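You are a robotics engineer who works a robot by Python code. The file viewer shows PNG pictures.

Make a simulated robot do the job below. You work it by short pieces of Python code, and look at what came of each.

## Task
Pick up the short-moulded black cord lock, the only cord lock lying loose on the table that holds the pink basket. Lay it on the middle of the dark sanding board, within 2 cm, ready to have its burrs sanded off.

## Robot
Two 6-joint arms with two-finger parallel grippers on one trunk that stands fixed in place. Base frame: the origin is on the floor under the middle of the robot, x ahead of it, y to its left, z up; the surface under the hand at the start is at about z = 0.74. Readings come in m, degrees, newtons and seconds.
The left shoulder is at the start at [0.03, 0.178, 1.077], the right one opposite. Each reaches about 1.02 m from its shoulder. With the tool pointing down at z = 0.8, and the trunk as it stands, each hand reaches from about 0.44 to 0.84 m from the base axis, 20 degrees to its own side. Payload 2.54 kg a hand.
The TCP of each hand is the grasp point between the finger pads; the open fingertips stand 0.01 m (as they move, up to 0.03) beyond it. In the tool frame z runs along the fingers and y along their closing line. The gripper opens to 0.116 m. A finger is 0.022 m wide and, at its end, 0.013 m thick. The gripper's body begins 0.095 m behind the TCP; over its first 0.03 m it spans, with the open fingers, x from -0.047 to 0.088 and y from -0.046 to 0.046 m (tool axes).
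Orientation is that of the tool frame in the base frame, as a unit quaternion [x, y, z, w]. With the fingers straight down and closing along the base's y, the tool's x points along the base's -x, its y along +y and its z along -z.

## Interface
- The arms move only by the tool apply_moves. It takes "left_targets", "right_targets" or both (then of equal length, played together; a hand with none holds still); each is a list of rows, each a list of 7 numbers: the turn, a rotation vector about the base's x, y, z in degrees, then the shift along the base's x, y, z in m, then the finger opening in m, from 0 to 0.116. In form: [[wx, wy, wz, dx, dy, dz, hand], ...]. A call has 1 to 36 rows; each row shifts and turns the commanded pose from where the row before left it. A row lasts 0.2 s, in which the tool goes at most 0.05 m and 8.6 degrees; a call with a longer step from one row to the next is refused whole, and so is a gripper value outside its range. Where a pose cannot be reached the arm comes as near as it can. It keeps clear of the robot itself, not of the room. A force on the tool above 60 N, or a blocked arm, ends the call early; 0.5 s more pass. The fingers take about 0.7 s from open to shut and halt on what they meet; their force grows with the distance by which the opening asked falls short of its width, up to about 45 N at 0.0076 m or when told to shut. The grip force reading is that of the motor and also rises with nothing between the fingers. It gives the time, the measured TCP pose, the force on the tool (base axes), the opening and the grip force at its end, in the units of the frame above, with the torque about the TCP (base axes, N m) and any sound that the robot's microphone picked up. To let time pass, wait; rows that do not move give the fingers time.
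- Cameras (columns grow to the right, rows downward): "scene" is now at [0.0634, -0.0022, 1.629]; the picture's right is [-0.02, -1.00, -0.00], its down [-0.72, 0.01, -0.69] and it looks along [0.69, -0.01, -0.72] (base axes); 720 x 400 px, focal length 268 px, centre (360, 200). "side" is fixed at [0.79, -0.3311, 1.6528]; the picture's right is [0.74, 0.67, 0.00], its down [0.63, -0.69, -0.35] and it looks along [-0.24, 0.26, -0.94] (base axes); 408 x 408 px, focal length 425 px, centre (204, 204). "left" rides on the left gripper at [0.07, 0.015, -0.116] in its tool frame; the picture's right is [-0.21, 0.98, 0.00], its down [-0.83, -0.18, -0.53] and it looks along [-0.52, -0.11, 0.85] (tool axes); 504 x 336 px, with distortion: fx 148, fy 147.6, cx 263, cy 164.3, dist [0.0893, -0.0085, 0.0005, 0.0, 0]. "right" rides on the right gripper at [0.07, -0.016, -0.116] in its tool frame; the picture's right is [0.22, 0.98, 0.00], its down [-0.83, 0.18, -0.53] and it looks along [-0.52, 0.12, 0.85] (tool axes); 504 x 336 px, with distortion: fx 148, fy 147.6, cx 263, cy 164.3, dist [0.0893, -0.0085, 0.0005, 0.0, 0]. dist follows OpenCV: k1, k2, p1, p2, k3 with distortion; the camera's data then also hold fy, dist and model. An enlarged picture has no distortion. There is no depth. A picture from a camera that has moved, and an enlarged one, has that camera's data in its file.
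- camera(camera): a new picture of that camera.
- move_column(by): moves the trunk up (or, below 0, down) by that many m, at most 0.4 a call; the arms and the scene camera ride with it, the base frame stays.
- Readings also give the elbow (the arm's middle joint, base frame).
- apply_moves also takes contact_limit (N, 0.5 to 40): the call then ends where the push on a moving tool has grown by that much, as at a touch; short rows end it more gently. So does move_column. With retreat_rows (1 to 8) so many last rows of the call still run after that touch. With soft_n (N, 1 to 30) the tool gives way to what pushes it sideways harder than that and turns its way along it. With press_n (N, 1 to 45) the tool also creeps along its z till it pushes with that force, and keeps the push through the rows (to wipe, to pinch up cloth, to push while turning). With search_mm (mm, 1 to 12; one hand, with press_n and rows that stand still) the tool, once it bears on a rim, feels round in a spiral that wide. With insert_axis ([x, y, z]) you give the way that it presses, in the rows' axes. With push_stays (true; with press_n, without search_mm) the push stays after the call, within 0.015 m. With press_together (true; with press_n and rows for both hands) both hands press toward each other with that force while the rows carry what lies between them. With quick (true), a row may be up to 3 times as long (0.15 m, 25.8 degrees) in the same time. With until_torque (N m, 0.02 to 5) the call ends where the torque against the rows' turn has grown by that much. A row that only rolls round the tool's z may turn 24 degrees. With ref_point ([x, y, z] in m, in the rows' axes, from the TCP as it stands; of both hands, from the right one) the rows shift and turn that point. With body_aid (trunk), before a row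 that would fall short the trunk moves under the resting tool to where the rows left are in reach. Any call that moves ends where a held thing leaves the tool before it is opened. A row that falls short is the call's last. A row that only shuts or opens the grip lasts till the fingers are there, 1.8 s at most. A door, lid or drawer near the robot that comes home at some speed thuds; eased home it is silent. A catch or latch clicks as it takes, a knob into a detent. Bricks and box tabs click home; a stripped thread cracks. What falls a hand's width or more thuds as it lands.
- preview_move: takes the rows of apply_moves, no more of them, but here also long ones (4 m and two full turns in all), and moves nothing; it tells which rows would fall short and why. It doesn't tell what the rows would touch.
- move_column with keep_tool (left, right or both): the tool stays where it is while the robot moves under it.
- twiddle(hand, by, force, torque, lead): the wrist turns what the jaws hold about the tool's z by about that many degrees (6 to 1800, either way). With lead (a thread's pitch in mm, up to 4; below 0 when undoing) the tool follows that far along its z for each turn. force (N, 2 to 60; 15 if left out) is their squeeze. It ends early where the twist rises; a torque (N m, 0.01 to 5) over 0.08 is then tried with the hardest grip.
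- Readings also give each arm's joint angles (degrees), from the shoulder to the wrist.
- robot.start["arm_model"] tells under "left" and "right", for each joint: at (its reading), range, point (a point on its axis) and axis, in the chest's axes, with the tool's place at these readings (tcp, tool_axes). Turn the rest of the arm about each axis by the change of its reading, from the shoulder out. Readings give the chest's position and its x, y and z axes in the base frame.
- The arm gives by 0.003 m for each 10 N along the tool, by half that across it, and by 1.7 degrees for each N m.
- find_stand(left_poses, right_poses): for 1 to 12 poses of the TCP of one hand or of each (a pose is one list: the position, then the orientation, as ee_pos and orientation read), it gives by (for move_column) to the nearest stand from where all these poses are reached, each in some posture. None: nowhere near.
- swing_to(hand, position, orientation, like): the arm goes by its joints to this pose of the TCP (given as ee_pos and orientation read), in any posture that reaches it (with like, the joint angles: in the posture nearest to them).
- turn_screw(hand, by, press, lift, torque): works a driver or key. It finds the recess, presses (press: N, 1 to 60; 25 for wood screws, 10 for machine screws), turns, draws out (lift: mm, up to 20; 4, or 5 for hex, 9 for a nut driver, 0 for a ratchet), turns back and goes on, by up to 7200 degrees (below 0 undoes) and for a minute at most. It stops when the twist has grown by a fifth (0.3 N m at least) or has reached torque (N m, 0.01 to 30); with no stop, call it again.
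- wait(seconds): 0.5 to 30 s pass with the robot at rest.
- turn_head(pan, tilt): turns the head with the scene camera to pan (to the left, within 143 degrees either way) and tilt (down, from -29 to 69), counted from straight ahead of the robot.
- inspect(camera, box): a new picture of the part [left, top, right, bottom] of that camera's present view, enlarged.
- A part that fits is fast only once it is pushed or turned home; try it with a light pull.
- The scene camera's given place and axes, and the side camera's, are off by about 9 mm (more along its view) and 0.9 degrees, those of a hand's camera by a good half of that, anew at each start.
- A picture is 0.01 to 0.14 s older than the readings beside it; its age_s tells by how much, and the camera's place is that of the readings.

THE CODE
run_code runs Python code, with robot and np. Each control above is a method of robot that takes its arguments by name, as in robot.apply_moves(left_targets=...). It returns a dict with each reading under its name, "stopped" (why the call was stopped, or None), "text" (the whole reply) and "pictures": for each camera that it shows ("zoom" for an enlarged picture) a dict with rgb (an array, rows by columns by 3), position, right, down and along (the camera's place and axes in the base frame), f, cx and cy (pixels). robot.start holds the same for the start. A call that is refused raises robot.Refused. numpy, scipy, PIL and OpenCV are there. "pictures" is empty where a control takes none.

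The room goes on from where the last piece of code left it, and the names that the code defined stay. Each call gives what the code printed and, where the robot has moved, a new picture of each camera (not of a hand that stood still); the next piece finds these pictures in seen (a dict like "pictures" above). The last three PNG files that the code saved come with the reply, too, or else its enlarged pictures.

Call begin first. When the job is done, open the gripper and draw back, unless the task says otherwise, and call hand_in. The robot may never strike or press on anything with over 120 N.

Request:
begin()

```text
The code runs in /workdir/runs/start0.
time: 0.0
left_ee_pos: [0.5395, 0.0889, 1.0675]
left_orientation: [-0.001, 1.0, 0.0, -0.001]
left_wrist_force: [-0.6, 0.4, 0.4]
left_torque: [0.0, -0.02, -0.02]
left_opening: 0.116
left_finger_force: 0.0
left_joint angles: [-10.0, 17.1, 0.0, 108.0, 0.0, 89.9, 10.0]
left_elbow: [0.1332, 0.1605, 1.4153]
right_ee_pos: [0.4403, -0.285, 1.0004]
right_orientation: [0.0, 1.0, 0.0, -0.002]
right_wrist_force: [0.4, 0.3, 0.5]
right_torque: [0.02, 0.01, 0.02]
right_opening: 0.116
right_finger_force: 0.0
right_joint angles: [14.6, 7.8, 0.0, 123.3, 0.0, 89.9, -14.6]
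right_elbow: [0.0762, -0.1893, 1.4287]
trunk travel left (down, up): [-0.125, 0.415]
chest position: [0.0031, -0.0011, 1.0753]
chest axes: [[1.0, 0.0004, -0.0025], [-0.0004, 1.0, 0.0005], [0.0025, -0.0005, 1.0]]
head pan, tilt: [-0.9, 46.0]
at 0 s; pictures: scene, right, left, side
```

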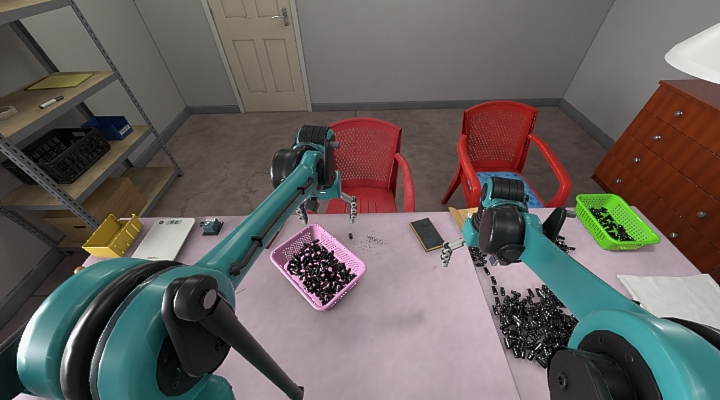

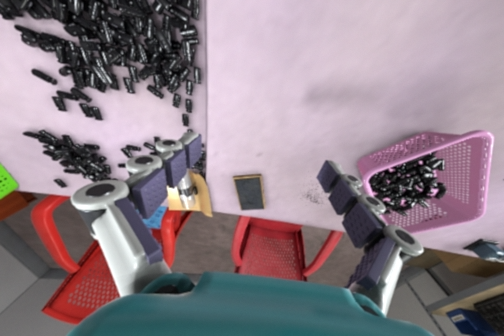

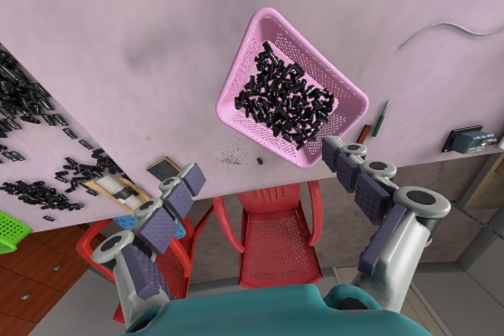

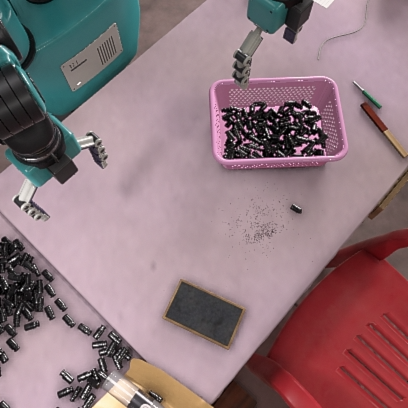

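```python
from PIL import Image
import cv2
S=robot.start
for k,p in S['pictures'].items():
    print(k,{a:(b if a!='rgb' else b.shape) for a,b in p.items()})
print(S['arm_model'])
z1=robot.inspect(camera='side',box=[262,174,330,242])
z2=robot.inspect(camera='side',box=[150,262,260,372])
z3=robot.inspect(camera='scene',box=[320,205,450,275])
for z in (z1,z2,z3):
    print(z['text'])
    print({a:(b if a!='rgb' else b.shape) for a,b in z['pictures']['zoom'].items()})
```

```text
scene {'position': array([ 0.0634, -0.0022,  1.629 ]), 'right': array([-1.590e-02, -9.999e-01, -4.000e-04]), 'down': array([-0.7208,  0.0117, -0.6931]), 'along': array([ 0.693 , -0.0107, -0.7209]), 'f': 268.2, 'cx': 360.0, 'cy': 200.0, 'age_s': 0.048, 'rgb': (400, 720, 3)}
right {'position': array([ 0.3698, -0.3   ,  1.1175]), 'right': array([-2.163e-01,  9.763e-01,  4.000e-04]), 'down': array([0.8248, 0.1826, 0.5351]), 'along': array([ 0.5224,  0.116 , -0.8448]), 'f': 148.0, 'cx': 263.0, 'cy': 164.3, 'fy': 147.6, 'dist': array([ 0.0893, -0.0085,  0.0005,  0.    ,  0.    ]), 'model': 'radial', 'age_s': 0.043, 'rgb': (336, 504, 3)}
left {'position': array([0.4704, 0.1025, 1.1826]), 'right': array([2.129e-01, 9.770e-01, 9.000e-04]), 'down': array([ 0.8264, -0.1805,  0.5336]), 'along': array([ 0.5215, -0.1129, -0.8458]), 'f': 148.0, 'cx': 263.0, 'cy': 164.3, 'fy': 147.6, 'dist': array([ 0.0893, -0.0085,  0.0005,  0.    ,  0.    ]), 'model': 'radial', 'age_s': 0.048, 'rgb': (336, 504, 3)}
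side {'position': array([ 0.79  , -0.3311,  1.6528]), 'right': array([0.738 , 0.6748, 0.    ]), 'down': array([ 0.6323, -0.6915, -0.3494]), 'along': array([-0.2358,  0.2579, -0.937 ]), 'f': 424.7, 'cx': 204.0, 'cy': 204.0, 'age_s': 0.031, 'rgb': (408, 408, 3)}
{'left': {'at': [-10.02, 17.12, 0.0, 107.99, -0.01, 89.91, 10.03], 'range': [[-129.0, 129.0], [-52.0, 84.0], [0.0, 0.0], [28.0, 167.0], [-164.0, 164.0], [-115.0, 115.0], [-172.0, 172.0]], 'point': [[0.0277, 0.1786, -0.1625], [0.0273, 0.1787, 0.0013], [0.0578, 0.1733, 0.1028], [0.129, 0.1607, 0.3395], [0.4349, 0.1067, 0.2395], [0.5334, 0.0893, 0.2397], [0.5337, 0.0892, 0.1747]], 'axis': [[-0.0025, 0.0005, 1.0], [0.0, 0.0, 0.0], [0.0, 0.0, 0.0], [0.0, 0.0, 0.0], [-0.9848, 0.174, -0.0025], [0.174, 0.9848, 0.0002], [-0.0041, 0.0005, 1.0]], 'slides': [False, False, False, False, False, False, False], 'tcp': [0.5344, 0.0891, -0.0053], 'tool_axes': [[-1.0, -0.0003, -0.0041], [-0.0003, 1.0, -0.0005], [0.0041, -0.0005, -1.0]]}, 'right': {'at': [14.58, 7.79, 0.0, 123.31, 0.02, 89.91, -14.6], 'range': [[-129.0, 129.0], [-52.0, 84.0], [0.0, 0.0], [28.0, 167.0], [-164.0, 164.0], [-115.0, 115.0], [-172.0, 172.0]], 'point': [[0.0277, -0.1777, -0.1623], [0.0273, -0.1776, 0.0015], [0.041, -0.1812, 0.1066], [0.0728, -0.1895, 0.3519], [0.3373, -0.2582, 0.1734], [0.434, -0.2834, 0.1736], [0.4343, -0.2834, 0.1086]], 'axis': [[0.0025, -0.0005, -1.0], [0.0, 0.0, 0.0], [0.0, 0.0, 0.0], [0.0, 0.0, 0.0], [0.9678, -0.2517, 0.0025], [0.2517, 0.9678, 0.0005], [0.004, -0.0006, -1.0]], 'slides': [False, False, False, False, False, False, False], 'tcp': [0.435, -0.2836, -0.0714], 'tool_axes': [[-1.0, -0.0004, -0.004], [-0.0004, 1.0, -0.0006], [0.004, -0.0006, -1.0]]}}
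6.00 times; it has an f, cx and cy of its own
{'position': array([ 0.79  , -0.3311,  1.6528]), 'right': array([0.738 , 0.6748, 0.    ]), 'down': array([ 0.6323, -0.6915, -0.3494]), 'along': array([-0.2358,  0.2579, -0.937 ]), 'f': 2548.0, 'cx': -348.0, 'cy': 180.0, 'age_s': 0.031, 'rgb': (408, 408, 3)}
3.71 times; it has an f, cx and cy of its own
{'position': array([ 0.79  , -0.3311,  1.6528]), 'right': array([0.738 , 0.6748, 0.    ]), 'down': array([ 0.6323, -0.6915, -0.3494]), 'along': array([-0.2358,  0.2579, -0.937 ]), 'f': 1575.1, 'cx': 200.3, 'cy': -215.1, 'age_s': 0.031, 'rgb': (408, 408, 3)}
5.54 times; it has an f, cx and cy of its own
{'position': array([ 0.0634, -0.0022,  1.629 ]), 'right': array([-1.590e-02, -9.999e-01, -4.000e-04]), 'down': array([-0.7208,  0.0117, -0.6931]), 'along': array([ 0.693 , -0.0107, -0.7209]), 'f': 1485.4, 'cx': 221.5, 'cy': -21.5, 'age_s': 0.048, 'rgb': (400, 720, 3)}
at 0 s; pictures: 002_zoom.png, 003_zoom.png, 004_zoom.png
```

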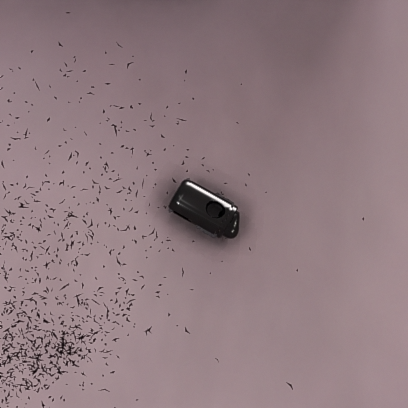

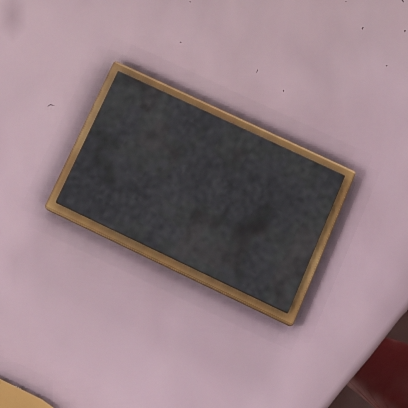

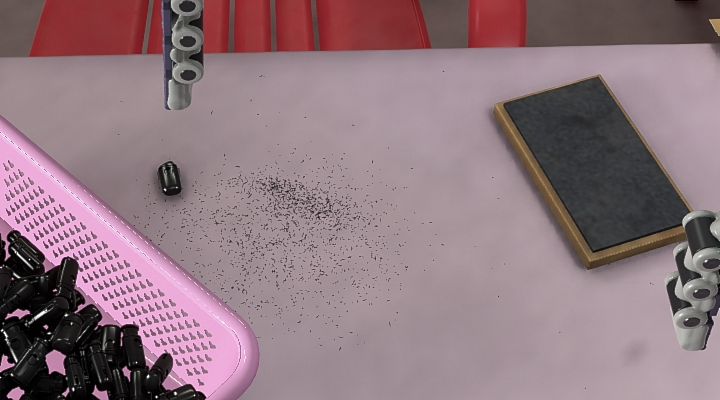

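```python
def ray(p,u,v):
    if 'dist' in p and p.get('dist') is not None:
        K=np.array([[p['f'],0,p['cx']],[0,p['fy'],p['cy']],[0,0,1]])
        x,y=cv2.undistortPointsIter(np.array([[[u,v]]],float),K,np.array(p['dist'],float),None,None,(3,100,1e-9))[0,0]
    else:
        x,y=(u-p['cx'])/p['f'],(v-p['cy'])/p['f']
    d=np.array(p['along'])+x*np.array(p['right'])+y*np.array(p['down'])
    return np.array(p['position']),d/np.linalg.norm(d)
def onz(p,u,v,z):
    o,d=ray(p,u,v); return o+d*(z-o[2])/d[2]
def tri(rs):
    A=np.zeros((3,3));b=np.zeros(3)
    for o,d in rs:
        M=np.eye(3)-np.outer(d,d);A+=M;b+=M@o
    x=np.linalg.solve(A,b)
    return x,[np.linalg.norm(np.cross(x-o,d)) for o,d in rs]
Z1,Z2,Z3=[z['pictures']['zoom'] for z in (z1,z2,z3)]
np.set_printoptions(precision=4,suppress=True)
print('lock',tri([ray(Z1,205,209),ray(Z3,170,179),ray(S['pictures']['left'],260,160.5)]))
print(onz(Z1,205,209,.747),onz(Z3,170,179,.747),onz(S['pictures']['left'],260,160.5,.747))
print('ends',onz(Z1,176,194,.747),onz(Z1,238,226,.747),'w',onz(Z1,207,188,.747),onz(Z1,192,223,.747))
for a,b in [((115,62),(587,260)),((355,172),(494,104)),((293,322),(600,74)),((46,207),(698,231))]:
    print(tri([ray(Z2,*a),ray(Z3,*b)]),onz(Z2,*a,.752),onz(Z3,*b,.752))
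```

```text
lock (array([0.7194, 0.0373, 0.7473]), [np.float64(0.013095691407293478), np.float64(0.014462815357623504), np.float64(0.001897109002484066)])
[0.7241 0.0506 0.747 ] [0.7091 0.0255 0.747 ] [0.7217 0.0376 0.747 ]
ends [0.7123 0.0479 0.747 ] [0.7375 0.0536 0.747 ] w [0.7195 0.0577 0.747 ] [0.724  0.0428 0.747 ]
(array([ 0.6364, -0.2525,  0.7537]), [np.float64(0.012427995391574923), np.float64(0.012427995391574936)]) [ 0.6416 -0.2411  0.752 ] [ 0.6319 -0.2641  0.752 ]
(array([ 0.7772, -0.2077,  0.7535]), [np.float64(0.013348994927017488), np.float64(0.013348994927017577)]) [ 0.783  -0.1953  0.752 ] [ 0.7713 -0.2195  0.752 ]
(array([ 0.8033, -0.2915,  0.756 ]), [np.float64(0.014394516103932758), np.float64(0.01439451610393275)]) [ 0.8098 -0.2784  0.752 ] [ 0.7995 -0.3055  0.752 ]
(array([ 0.6625, -0.3367,  0.7477]), [np.float64(0.012667383741192332), np.float64(0.012667383741192261)]) [ 0.6688 -0.3254  0.752 ] [ 0.6545 -0.3467  0.752 ]
at 0 s; pictures: none, as the robot has not moved
```

```python
a=robot.inspect(camera='side',box=[195,55,365,225])['pictures']['zoom']
b=robot.inspect(camera='scene',box=[255,215,385,315])['pictures']['zoom']
print(robot.preview_move(left_targets=[[0,0,0,-0.04,0.24,0.02,0.116]])['text'])
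print(robot.preview_move(right_targets=[[0,0,0,0.26,0.01,-0.08,0.116],[0,0,13,0.02,0.31,0,0.116],[0,0,0,0,0,-0.17,0.116]])['text'])
```

```text
every row is in reach
right hand would fall short: row 3 (row 3: the arm would meet the other arm; short by 0.142 m and 0.0 degrees; the last pose is in reach with the trunk moved by 0.05 m; with body_aid the robot looks for a place from which the rows are in reach)
at 0 s; pictures: scene, side, 005_zoom.png, 006_zoom.png
```

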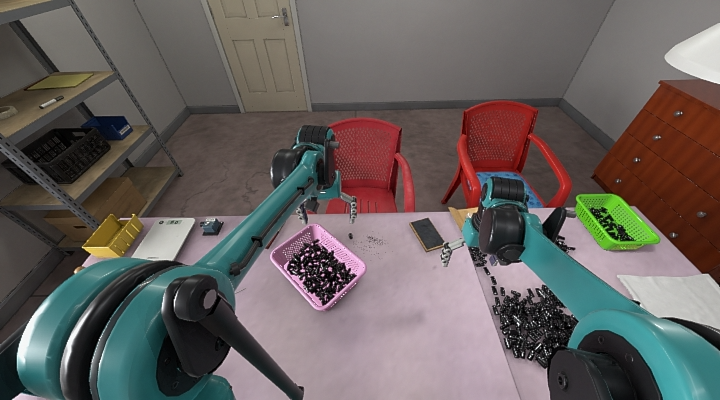

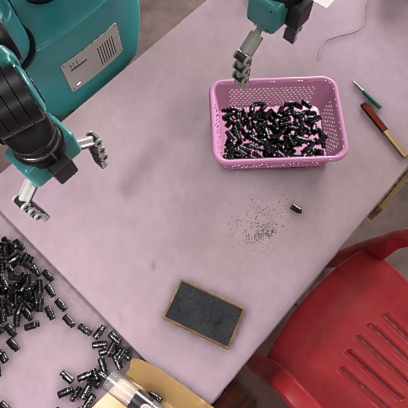

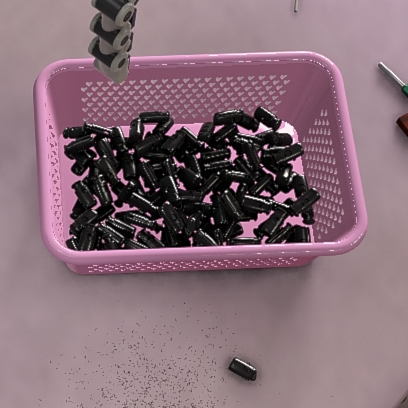

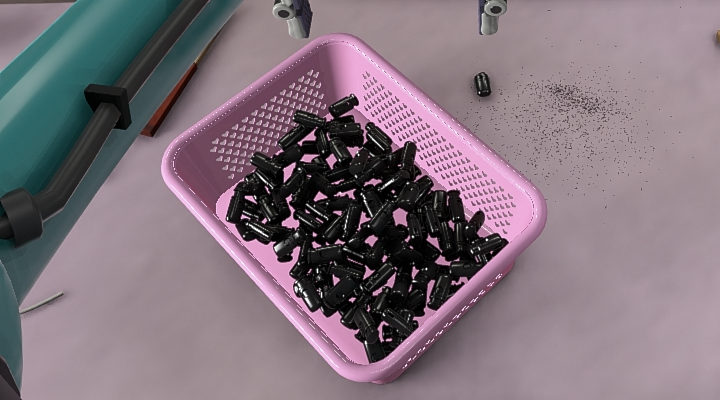

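```python
from scipy.spatial.transform import Rotation as R
for pa,pb in [((50,245),(545,222)),((358,243),(335,36)),((332,62),(165,165)),((42,68),(365,380))]:
    print(tri([ray(a,*pa),ray(b,*pb)]))
st={'left':(np.array(S['left_ee_pos']),R.from_quat(S['left_orientation']),0.116),'right':(np.array(S['right_ee_pos']),R.from_quat(S['right_orientation']),0.116)}
DOWN=R.from_quat([0,1,0,0])
def yaw(d): return R.from_euler('z',d,degrees=True)*DOWN
def go(h,pos=None,rot=None,op=None,step=0.03,astep=6,extra=0,show=True,**kw):
    p,r,o=st[h]
    pos=p if pos is None else np.array(pos,float); rot=r if rot is None else rot; op=o if op is None else op
    w=(rot*r.inv()).as_rotvec(degrees=True); d=pos-p
    n=int(max(1,np.ceil(np.linalg.norm(d)/step),np.ceil(np.linalg.norm(w)/astep)))
    rows=[[*(w/n),*(d/n),op] for _ in range(n)]+[[0,0,0,0,0,0,op]]*extra
    rows=[[float(x) for x in q] for q in rows]
    res=robot.apply_moves(**{h+'_targets':rows},**kw)
    if res['stopped']: st[h]=(np.array(res[h+'_ee_pos']),R.from_quat(res[h+'_orientation']),op)
    else: st[h]=(pos,rot,op)
    if show: print(h,res['stopped'],*[f"{k}={res[h+'_'+k]}" for k in ('ee_pos','orientation','wrist_force','opening','finger_force')])
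    return res
r=go('left',[0.48,0.36,1.08])
r=go('right',[0.70,-0.272,0.92],yaw(0),0.05)
print(r['text'])
```

```text
(array([ 0.5211, -0.0177,  0.8213]), [np.float64(0.013963870112489235), np.float64(0.01396387011248932)])
(array([0.7271, 0.1769, 0.8164]), [np.float64(0.01126713919413471), np.float64(0.011267139194134766)])
(array([0.5904, 0.3174, 0.8126]), [np.float64(0.016138232401998413), np.float64(0.016138232401998402)])
(array([0.39  , 0.1197, 0.8236]), [np.float64(0.012044375263037746), np.float64(0.012044375263037704)])
left None ee_pos=[0.4803, 0.3579, 1.0818] orientation=[-0.001, 1.0, 0.0, -0.001] wrist_force=[-0.6, -0.6, -0.8] opening=0.116 finger_force=0.0
right None ee_pos=[0.7, -0.2722, 0.9212] orientation=[0.0, 1.0, 0.0, -0.001] wrist_force=[0.6, -0.3, 0.3] opening=0.0495 finger_force=0.0
time: 6.9
left_ee_pos: [0.4803, 0.3579, 1.0818]
left_orientation: [-0.001, 1.0, 0.0, -0.001]
left_wrist_force: [0.2, 0.1, 0.8]
left_torque: [0.02, -0.01, 0.0]
left_opening: 0.116
left_finger_force: 0.0
left_joint angles: [22.0, 11.3, 0.0, 106.9, 0.0, 89.9, -22.0]
left_elbow: [0.0968, 0.2032, 1.4246]
right_ee_pos: [0.7, -0.2722, 0.9212]
right_orientation: [0.0, 1.0, 0.0, -0.001]
right_wrist_force: [0.6, -0.3, 0.3]
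right_torque: [-0.01, 0.0, 0.03]
right_opening: 0.0495
right_finger_force: 0.0
right_joint angles: [8.0, 50.5, 0.0, 113.7, 0.0, 89.8, -8.0]
right_elbow: [0.2994, -0.2176, 1.3008]
right joints allow a turn about the tool's z of: [180.0, -160.0]
trunk travel left (down, up): [-0.125, 0.415]
chest position: [0.0039, 0.0, 1.0763]
chest axes: [[1.0, 0.0, -0.0033], [0.0, 1.0, -0.0001], [0.0033, 0.0001, 1.0]]
head pan, tilt: [-0.9, 46.0]
at 7 s; pictures: scene, right, left, side
```

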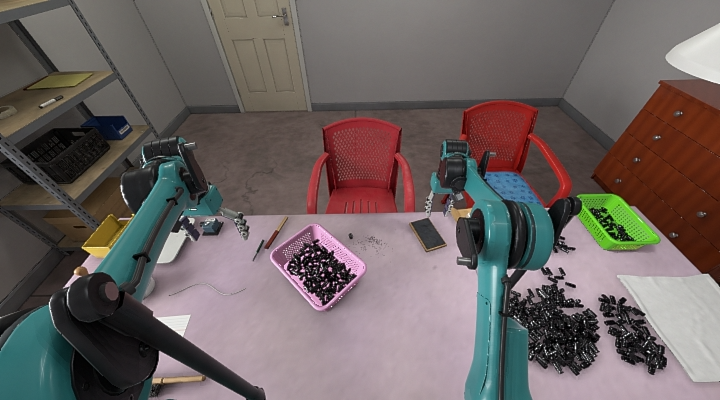

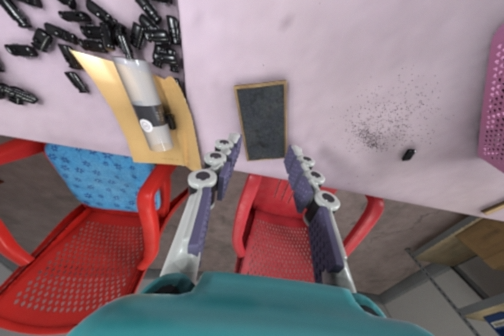

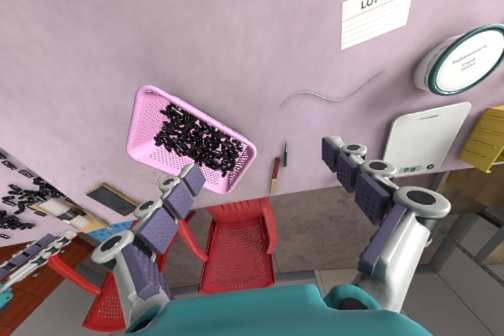

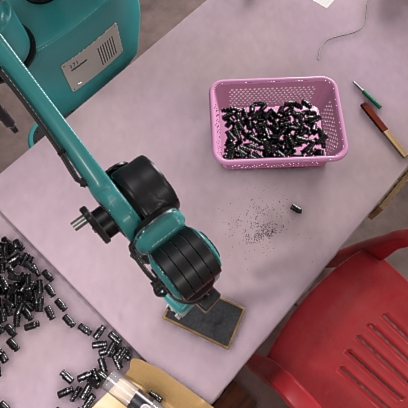

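```python
B1=robot.inspect(camera='right',box=[200,65,330,175])['pictures']['zoom']
L0=robot.inspect(camera='right',box=[366,125,450,181])['pictures']['zoom']
print(robot.preview_move(right_targets=[[0,0,13,0.02,0.31,0,0.05],[0,0,0,0,0,-0.175,0.05]])['text'])
r=go('right',[0.72,0.038,0.90],yaw(13),0.05)
L1=robot.inspect(camera='right',box=[220,85,304,141])['pictures']['zoom']
for p in (B1,L0,L1): print({a:(b if a!='rgb' else b.shape) for a,b in p.items()})
```

```text
every row is in reach
right None ee_pos=[0.7191, 0.0378, 0.9037] orientation=[-0.111, 0.994, 0.0, 0.001] wrist_force=[0.3, -0.2, -0.4] opening=0.0495 finger_force=0.1
{'position': array([ 0.628 , -0.287 ,  1.0386]), 'right': array([-0.2157,  0.9765, -0.001 ]), 'down': array([0.8254, 0.1829, 0.5342]), 'along': array([ 0.5217,  0.1143, -0.8454]), 'f': 459.3, 'cx': 246.0, 'cy': 298.4, 'age_s': 0.032, 'rgb': (332, 504, 3)}
{'position': array([ 0.628 , -0.287 ,  1.0386]), 'right': array([-0.2157,  0.9765, -0.001 ]), 'down': array([0.8254, 0.1829, 0.5342]), 'along': array([ 0.5217,  0.1143, -0.8454]), 'f': 910.8, 'cx': -574.0, 'cy': 232.4, 'age_s': 0.032, 'rgb': (332, 504, 3)}
{'position': array([0.6522, 0.0067, 1.0187]), 'right': array([-0.4261,  0.9047,  0.0012]), 'down': array([0.7643, 0.3593, 0.5354]), 'along': array([ 0.4839,  0.2291, -0.8446]), 'f': 896.0, 'cx': 257.6, 'cy': 471.2, 'age_s': 0.037, 'rgb': (332, 504, 3)}
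at 10 s; pictures: scene, right, side, 013_zoom.png, 014_zoom.png, 017_zoom.png
```

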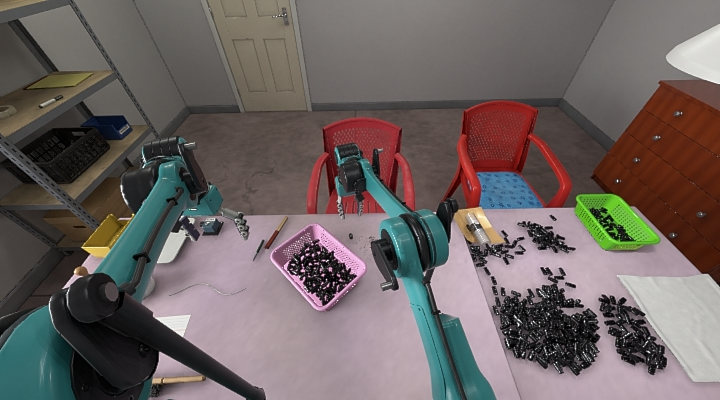

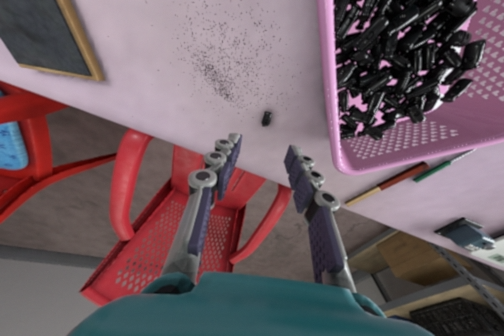

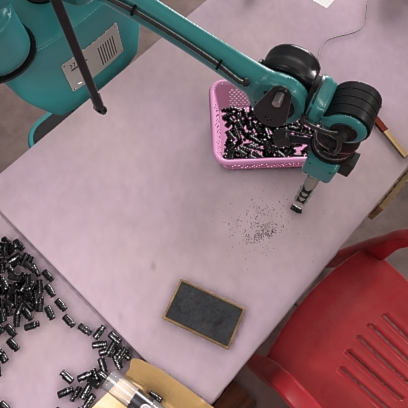

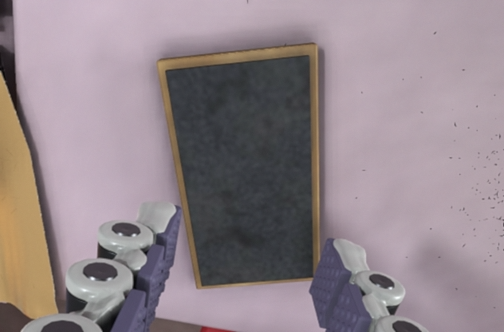

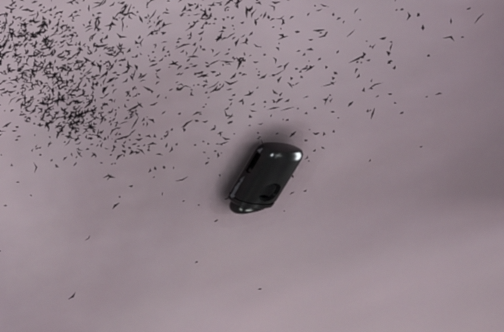

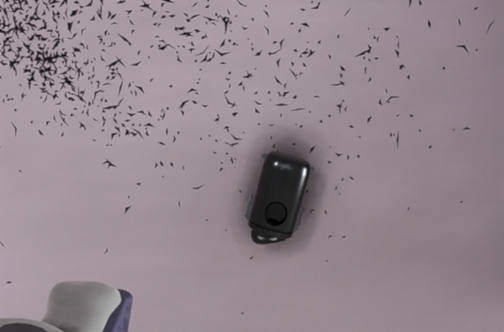

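```python
print('lock',tri([ray(L0,264,177),ray(L1,278,196)]))
print(onz(L0,264,177,.747),onz(L1,278,196,.747))
print('ends',onz(L1,288,156,.747),onz(L1,268,240,.747),'w',onz(L1,256,191,.747),onz(L1,302,201,.747))
cs=np.array([onz(B1,*q,.753) for q in [(166,70),(309,55),(313,279),(201,286)]]);print(cs,cs.mean(0))
r=go('right',[0.72,0.038,0.81],yaw(13),0.045,step=0.02,extra=2)
L2=robot.inspect(camera='right',box=[200,95,326,179])['pictures']['zoom']
sz=robot.inspect(camera='scene',box=[315,195,395,255])['pictures']['zoom']
```

```text
lock (array([0.7174, 0.044 , 0.748 ]), [np.float64(0.0008931393291128339), np.float64(0.0008931393291126596)])
[0.7186 0.0453 0.747 ] [0.7167 0.0442 0.747 ]
ends [0.705  0.0418 0.747 ] [0.7301 0.0473 0.747 ] w [0.7181 0.0376 0.747 ] [0.7149 0.0514 0.747 ]
[[ 0.6663 -0.3247  0.753 ]
 [ 0.6418 -0.2487  0.753 ]
 [ 0.7778 -0.2051  0.753 ]
 [ 0.8009 -0.2825  0.753 ]] [ 0.7217 -0.2652  0.753 ]
right None ee_pos=[0.7183, 0.0404, 0.8123] orientation=[-0.111, 0.994, 0.0, 0.0] wrist_force=[0.3, -0.2, 0.0] opening=0.0443 finger_force=0.1
at 11 s; pictures: scene, right, side, 020_zoom.png, 021_zoom.png
```

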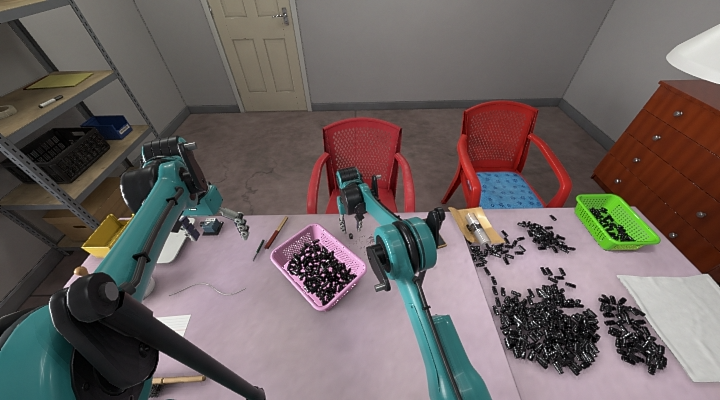

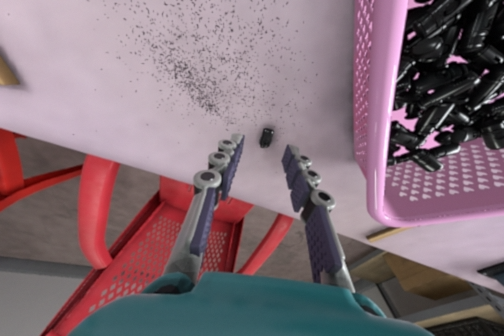

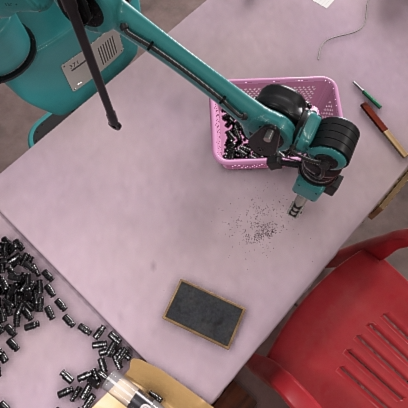

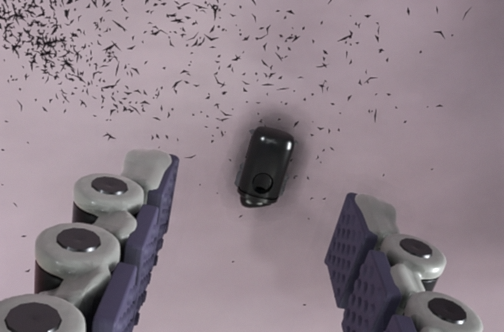

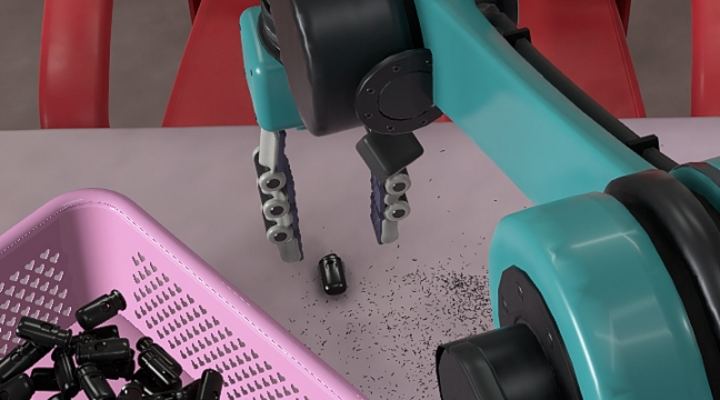

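```python
print('lock',tri([ray(L0,264,177),ray(L1,278,196),ray(L2,266,166)]), onz(L2,266,166,.747))
print('ends',onz(L2,275,131,.747),onz(L2,258,205,.747),'w',onz(L2,245,162,.747),onz(L2,289,171,.747))
def tool_ray(p,u,v,res,h='right'):
    o,d=ray(p,u,v); Rm=R.from_quat(res[h+'_orientation']); t=np.array(res[h+'_ee_pos'])
    return Rm.inv().apply(o-t),Rm.inv().apply(d)
for q in [(178,157),(349,194)]:
    o,d=tool_ray(L2,*q,r)
    print([o+d*(x-o[0])/d[0] for x in (0.008,0.011)], o+d*(np.sign(q[0]-260)*0.0222-o[1])/d[1])
r3=go('right',op=0.014,extra=3)
L3=robot.inspect(camera='right',box=[200,95,326,179])['pictures']['zoom']
sz3=robot.inspect(camera='side',box=[262,164,330,232])['pictures']['zoom']
sc3=robot.inspect(camera='scene',box=[315,195,395,255])['pictures']['zoom']
```

```text
lock (array([0.7174, 0.0438, 0.7483]), [np.float64(0.0008036206482170732), np.float64(0.0010116772217433063), np.float64(0.0002955498735950288)]) [0.718  0.0438 0.747 ]
ends [0.7062 0.0412 0.747 ] [0.7317 0.0474 0.747 ] w [0.7196 0.037  0.747 ] [0.7164 0.0513 0.747 ]
[array([ 0.008 , -0.0239,  0.0369]), array([ 0.011 , -0.0236,  0.0296])] [ 0.024  -0.0222 -0.0025]
[array([0.008 , 0.0246, 0.0356]), array([0.011 , 0.0225, 0.0283])] [0.0115 0.0222 0.0271]
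right None ee_pos=[0.7182, 0.0402, 0.8124] orientation=[-0.111, 0.994, -0.001, 0.0] wrist_force=[-1.3, -0.1, -0.2] opening=0.0138 finger_force=0.1
at 13 s; pictures: scene, right, side, 024_zoom.png, 025_zoom.png, 026_zoom.png
```

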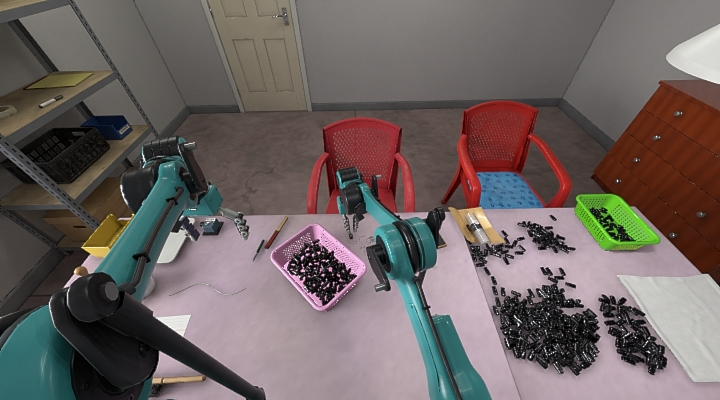

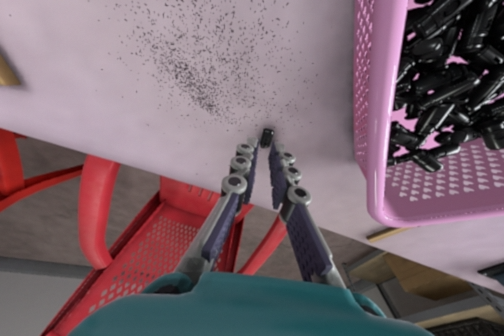

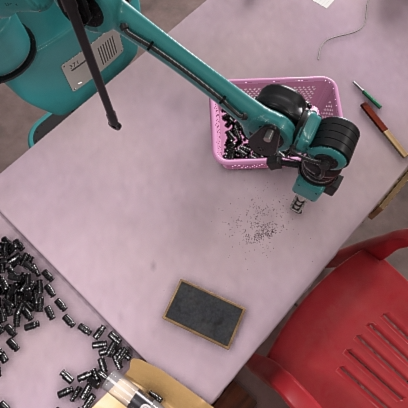

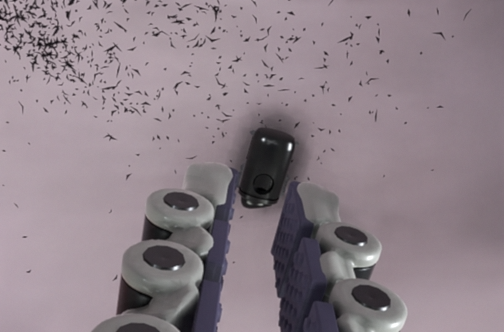

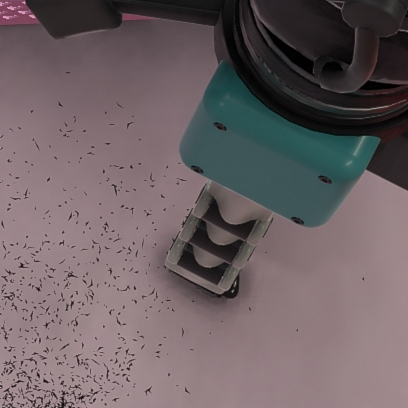

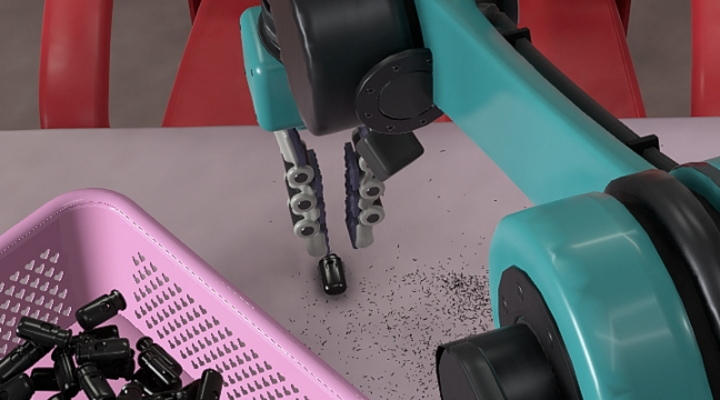

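```python
r=go('right',[0.719,0.042,0.81],op=0.036,extra=2)
r=go('right',[0.719,0.042,0.785],step=0.01,extra=2,contact_limit=5)
L4=robot.inspect(camera='right',box=[200,105,326,189])['pictures']['zoom']
```

```text
right None ee_pos=[0.7179, 0.043, 0.8114] orientation=[-0.111, 0.994, 0.0, -0.001] wrist_force=[0.4, 0.3, -0.7] opening=0.0356 finger_force=0.1
right None ee_pos=[0.7172, 0.0425, 0.7873] orientation=[-0.111, 0.994, 0.0, -0.001] wrist_force=[0.5, 0.1, 0.6] opening=0.0356 finger_force=0.0
at 16 s; pictures: scene, right, side, 030_zoom.png
```

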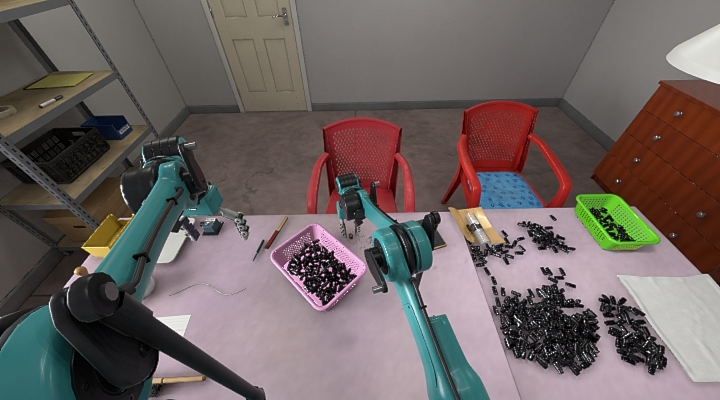

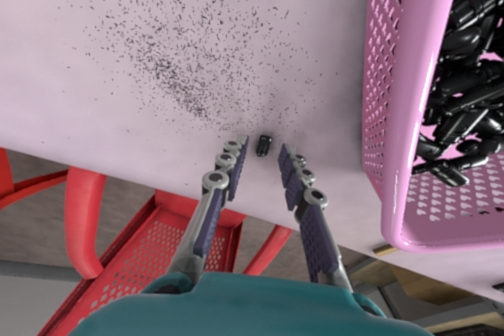

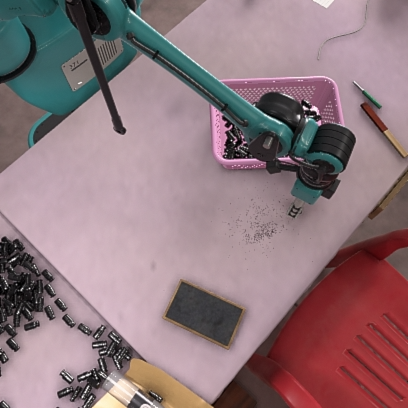

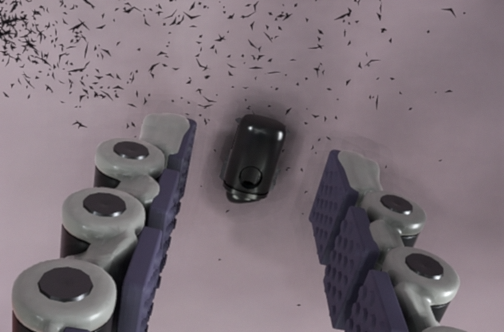

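```python
print(onz(L4,254,157,.747))
r=go('right',[0.7195,0.0428,0.763],step=0.002,contact_limit=3)
print(r['text'])
L5=robot.inspect(camera='right',box=[200,105,326,189])['pictures']['zoom']
```

```text
[0.7181 0.0458 0.747 ]
right stopped in row 12 (right hand): the force on the tool changed by as much as was asked; the commanded pose now lies on the row's line, as far along as the tool got ee_pos=[0.7169, 0.0442, 0.7691] orientation=[-0.111, 0.994, 0.0, -0.001] wrist_force=[0.3, 0.2, 0.4] opening=0.0356 finger_force=0.1
time: 18.6
left_ee_pos: [0.4808, 0.3614, 1.0815]
left_orientation: [-0.001, 1.0, 0.0, -0.001]
left_wrist_force: [0.2, -0.1, -0.3]
left_torque: [0.03, 0.04, -0.03]
left_opening: 0.116
left_finger_force: 0.1
left_joint angles: [22.0, 11.3, 0.0, 106.9, 0.0, 89.9, -22.0]
left_elbow: [0.0968, 0.2032, 1.4246]
right_ee_pos: [0.7169, 0.0442, 0.7691]
right_orientation: [-0.111, 0.994, 0.0, -0.001]
right_wrist_force: [0.3, 0.2, 0.4]
right_torque: [0.02, -0.02, -0.01]
right_opening: 0.0356
right_finger_force: 0.1
right_joint angles: [-17.9, 72.5, 0.0, 120.3, 0.0, 89.9, 5.1]
right_elbow: [0.3505, -0.0739, 1.1848]
right joints allow a turn about the tool's z of: [160.0, -170.0]
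trunk travel left (down, up): [-0.125, 0.415]
chest position: [0.0034, 0.0015, 1.0756]
chest axes: [[1.0, 0.0, -0.0034], [0.0, 1.0, -0.0012], [0.0034, 0.0012, 1.0]]
head pan, tilt: [-0.9, 46.0]
stopped in row 12 (right hand): the force on the tool changed by as much as was asked; the commanded pose now lies on the row's line, as far along as the tool got
at 19 s; pictures: scene, right, side, 033_zoom.png
```

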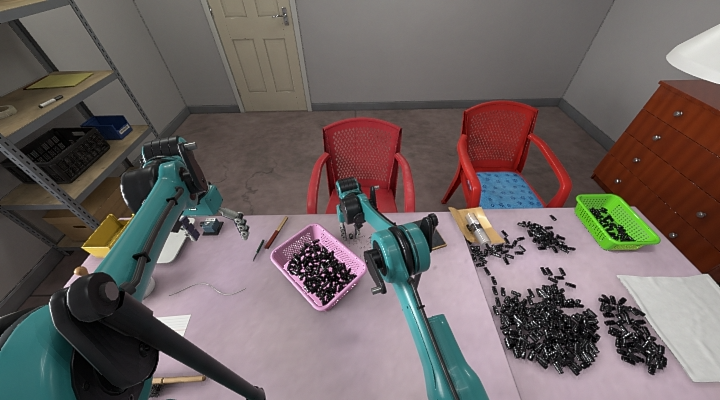

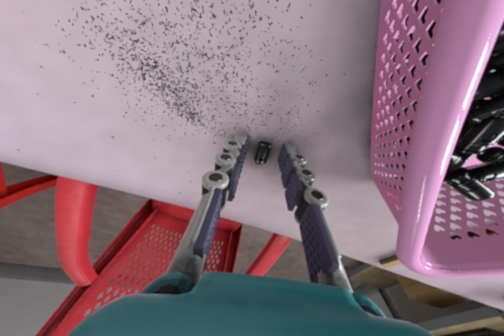

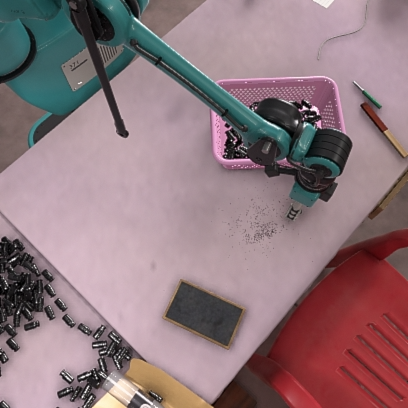

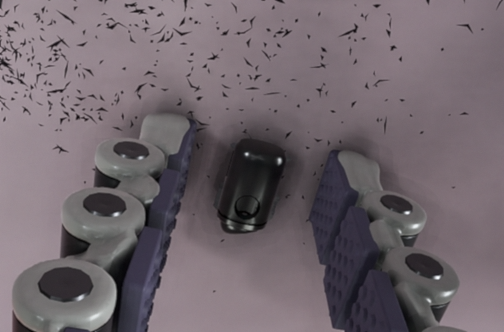

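```python
p=st['right'][0]
r=go('right',p+[0.0008,0.0006,0.002],extra=1)
for o in (0.026,0.019,0.014,0.009):
    r=go('right',op=o,extra=1)
L6=robot.inspect(camera='right',box=[200,105,326,189])['pictures']['zoom']
```

```text
right None ee_pos=[0.7179, 0.0438, 0.7713] orientation=[-0.111, 0.994, 0.0, -0.001] wrist_force=[1.3, 0.2, 0.0] opening=0.0356 finger_force=0.0
right None ee_pos=[0.7178, 0.0439, 0.7717] orientation=[-0.112, 0.994, -0.001, 0.003] wrist_force=[0.0, 0.5, 0.7] opening=0.0255 finger_force=0.0
right None ee_pos=[0.7174, 0.0443, 0.7717] orientation=[-0.112, 0.994, -0.002, 0.003] wrist_force=[-0.2, 0.8, -0.1] opening=0.0196 finger_force=0.2
right None ee_pos=[0.7173, 0.0439, 0.772] orientation=[-0.111, 0.994, 0.002, 0.001] wrist_force=[-0.3, 0.9, -0.2] opening=0.0148 finger_force=4.5
right None ee_pos=[0.717, 0.0442, 0.7719] orientation=[-0.111, 0.994, 0.001, 0.001] wrist_force=[1.0, 1.3, 1.7] opening=0.0143 finger_force=26.0
at 23 s; pictures: scene, right, side, 040_zoom.png
```

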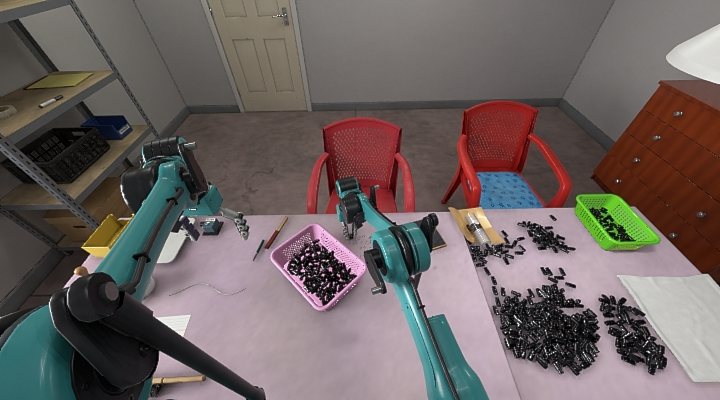

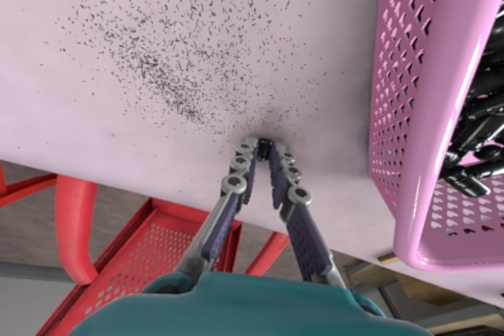

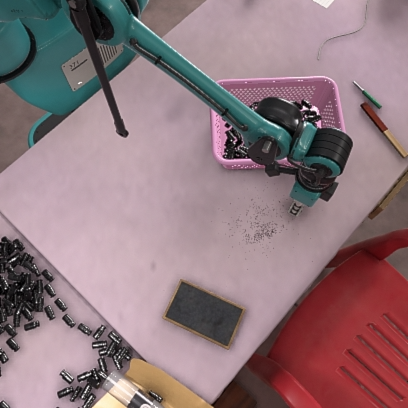

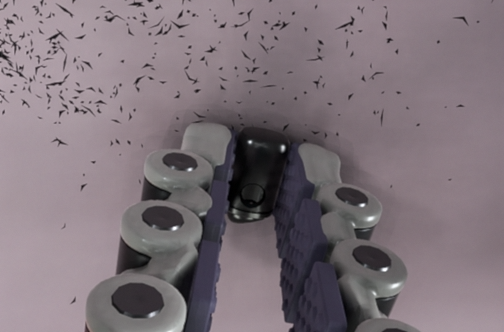

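```python
p=st['right'][0]
r=go('right',p+[0,0,0.02],step=0.007)
r=go('right',p+[0,0,0.08],step=0.02,extra=1)
L7=robot.inspect(camera='right',box=[200,105,326,189])['pictures']['zoom']
```

```text
right None ee_pos=[0.719, 0.0437, 0.7903] orientation=[-0.111, 0.994, 0.001, 0.001] wrist_force=[0.4, 1.0, 0.9] opening=0.0143 finger_force=26.1
right None ee_pos=[0.7178, 0.0446, 0.8512] orientation=[-0.111, 0.994, 0.001, 0.001] wrist_force=[0.4, -0.3, 0.4] opening=0.0143 finger_force=26.6
at 25 s; pictures: scene, right, side, 044_zoom.png
```

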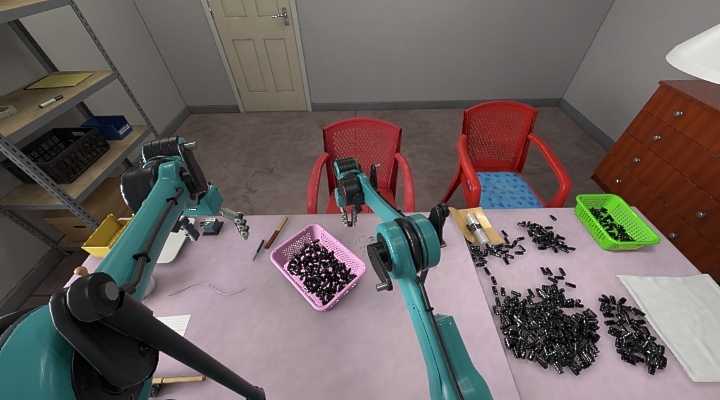

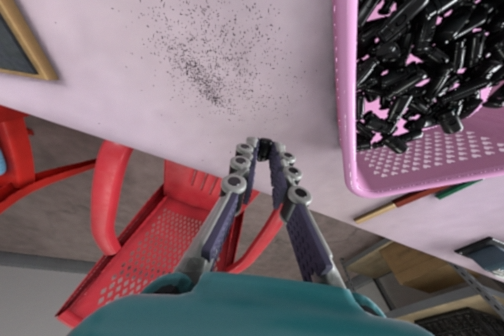

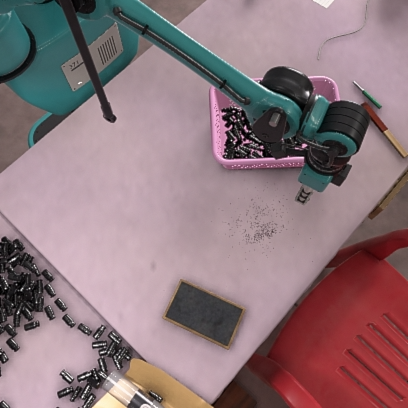

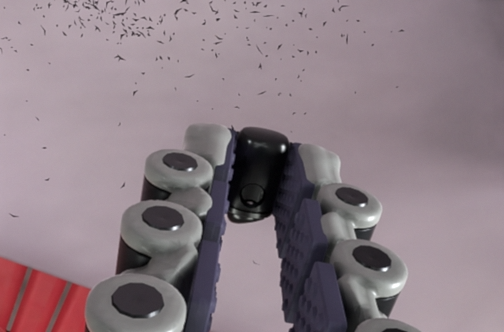

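```python
r=go('right',[0.7217,-0.2652,0.85],yaw(17),step=0.02)
r=go('right',[0.7217,-0.2652,0.82],step=0.01,extra=2)
B2=robot.inspect(camera='right',box=[170,60,350,200])['pictures']['zoom']
```

```text
right None ee_pos=[0.7229, -0.2665, 0.8507] orientation=[-0.15, 0.989, -0.001, 0.002] wrist_force=[0.2, 0.3, 0.0] opening=0.0143 finger_force=26.5
right None ee_pos=[0.7231, -0.2667, 0.8207] orientation=[-0.152, 0.988, 0.001, 0.002] wrist_force=[-1.3, -0.7, 0.3] opening=0.0143 finger_force=26.0
at 31 s; pictures: scene, right, side, 048_zoom.png
```

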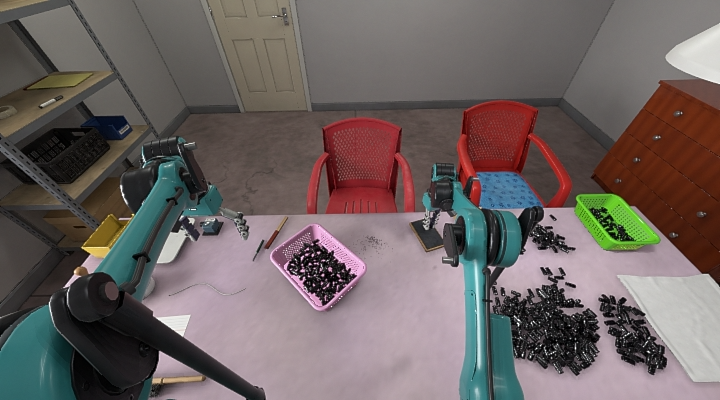

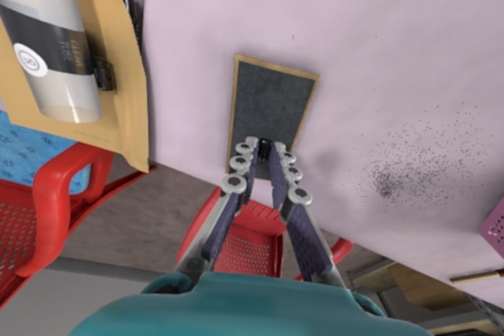

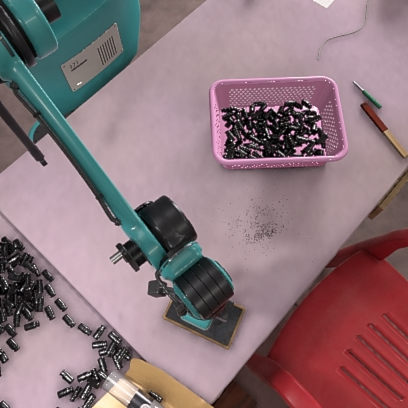

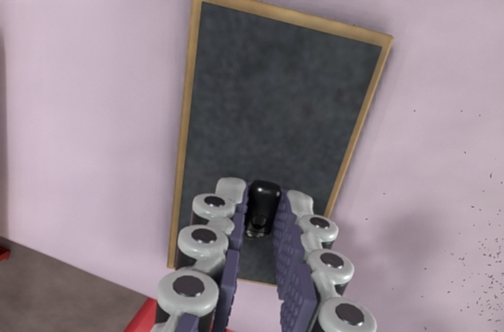

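```python
print(tri([ray(B1,166,70),ray(B2,202,1)]),tri([ray(B1,309,55),ray(B2,382,47)]))
c1,c2=onz(B2,202,1,.753),onz(B2,382,47,.753);print(c1,c2)
print(onz(B2,176,263,.753))
r=go('right',[0.7205,-0.2638,0.795],step=0.008,contact_limit=4)
if not r['stopped']:
    r=go('right',[0.7205,-0.2638,0.774],step=0.0015,contact_limit=2.5)
B3=robot.inspect(camera='right',box=[200,105,326,189])['pictures']['zoom']
```

```text
(array([ 0.6661, -0.3255,  0.7542]), [np.float64(0.0009159926817249127), np.float64(0.000915992681724804)]) (array([ 0.6416, -0.2487,  0.7505]), [np.float64(0.0004372614837683172), np.float64(0.00043726148376839377)])
[ 0.6661 -0.3266  0.753 ] [ 0.6416 -0.2497  0.753 ]
[ 0.7968 -0.2832  0.753 ]
right None ee_pos=[0.7222, -0.264, 0.797] orientation=[-0.152, 0.988, 0.001, 0.002] wrist_force=[0.1, 0.5, 0.9] opening=0.0143 finger_force=26.6
right stopped in row 8 (right hand): the force on the tool changed by as much as was asked; the commanded pose now lies on the row's line, as far along as the tool got ee_pos=[0.7223, -0.2637, 0.7891] orientation=[-0.152, 0.988, 0.001, 0.002] wrist_force=[0.0, 0.1, 0.0] opening=0.0143 finger_force=26.4
at 34 s; pictures: scene, right, side, 052_zoom.png
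```

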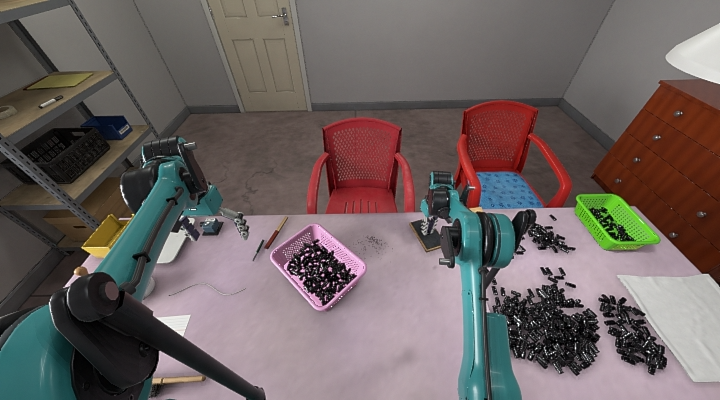

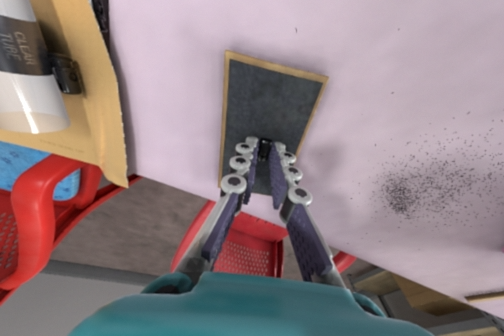

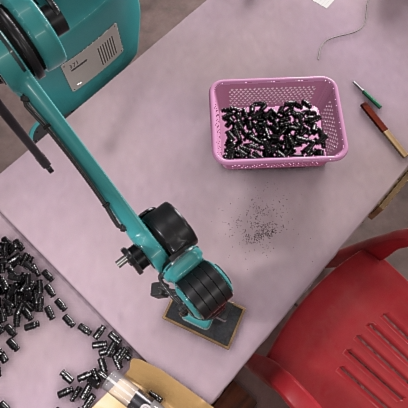

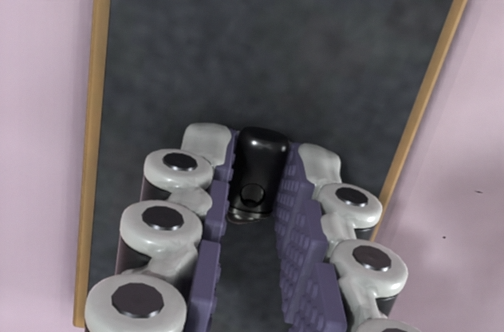

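```python
p=st['right'][0]
r=go('right',p+[0,0,-0.009],step=0.001,contact_limit=5)
w=robot.wait(seconds=1.0);print(w['right_ee_pos'],w['right_wrist_force'])
B4=robot.inspect(camera='right',box=[200,105,326,189])['pictures']['zoom']
```

```text
right stopped in row 5 (right hand): the force on the tool changed by as much as was asked; the commanded pose now lies on the row's line, as far along as the tool got ee_pos=[0.7227, -0.2639, 0.7878] orientation=[-0.152, 0.988, 0.001, 0.002] wrist_force=[-0.6, -0.4, -0.4] opening=0.0143 finger_force=25.7
[0.7225, -0.2637, 0.7877] [0.4, -0.7, 1.5]
at 37 s; pictures: scene, side, 056_zoom.png
```

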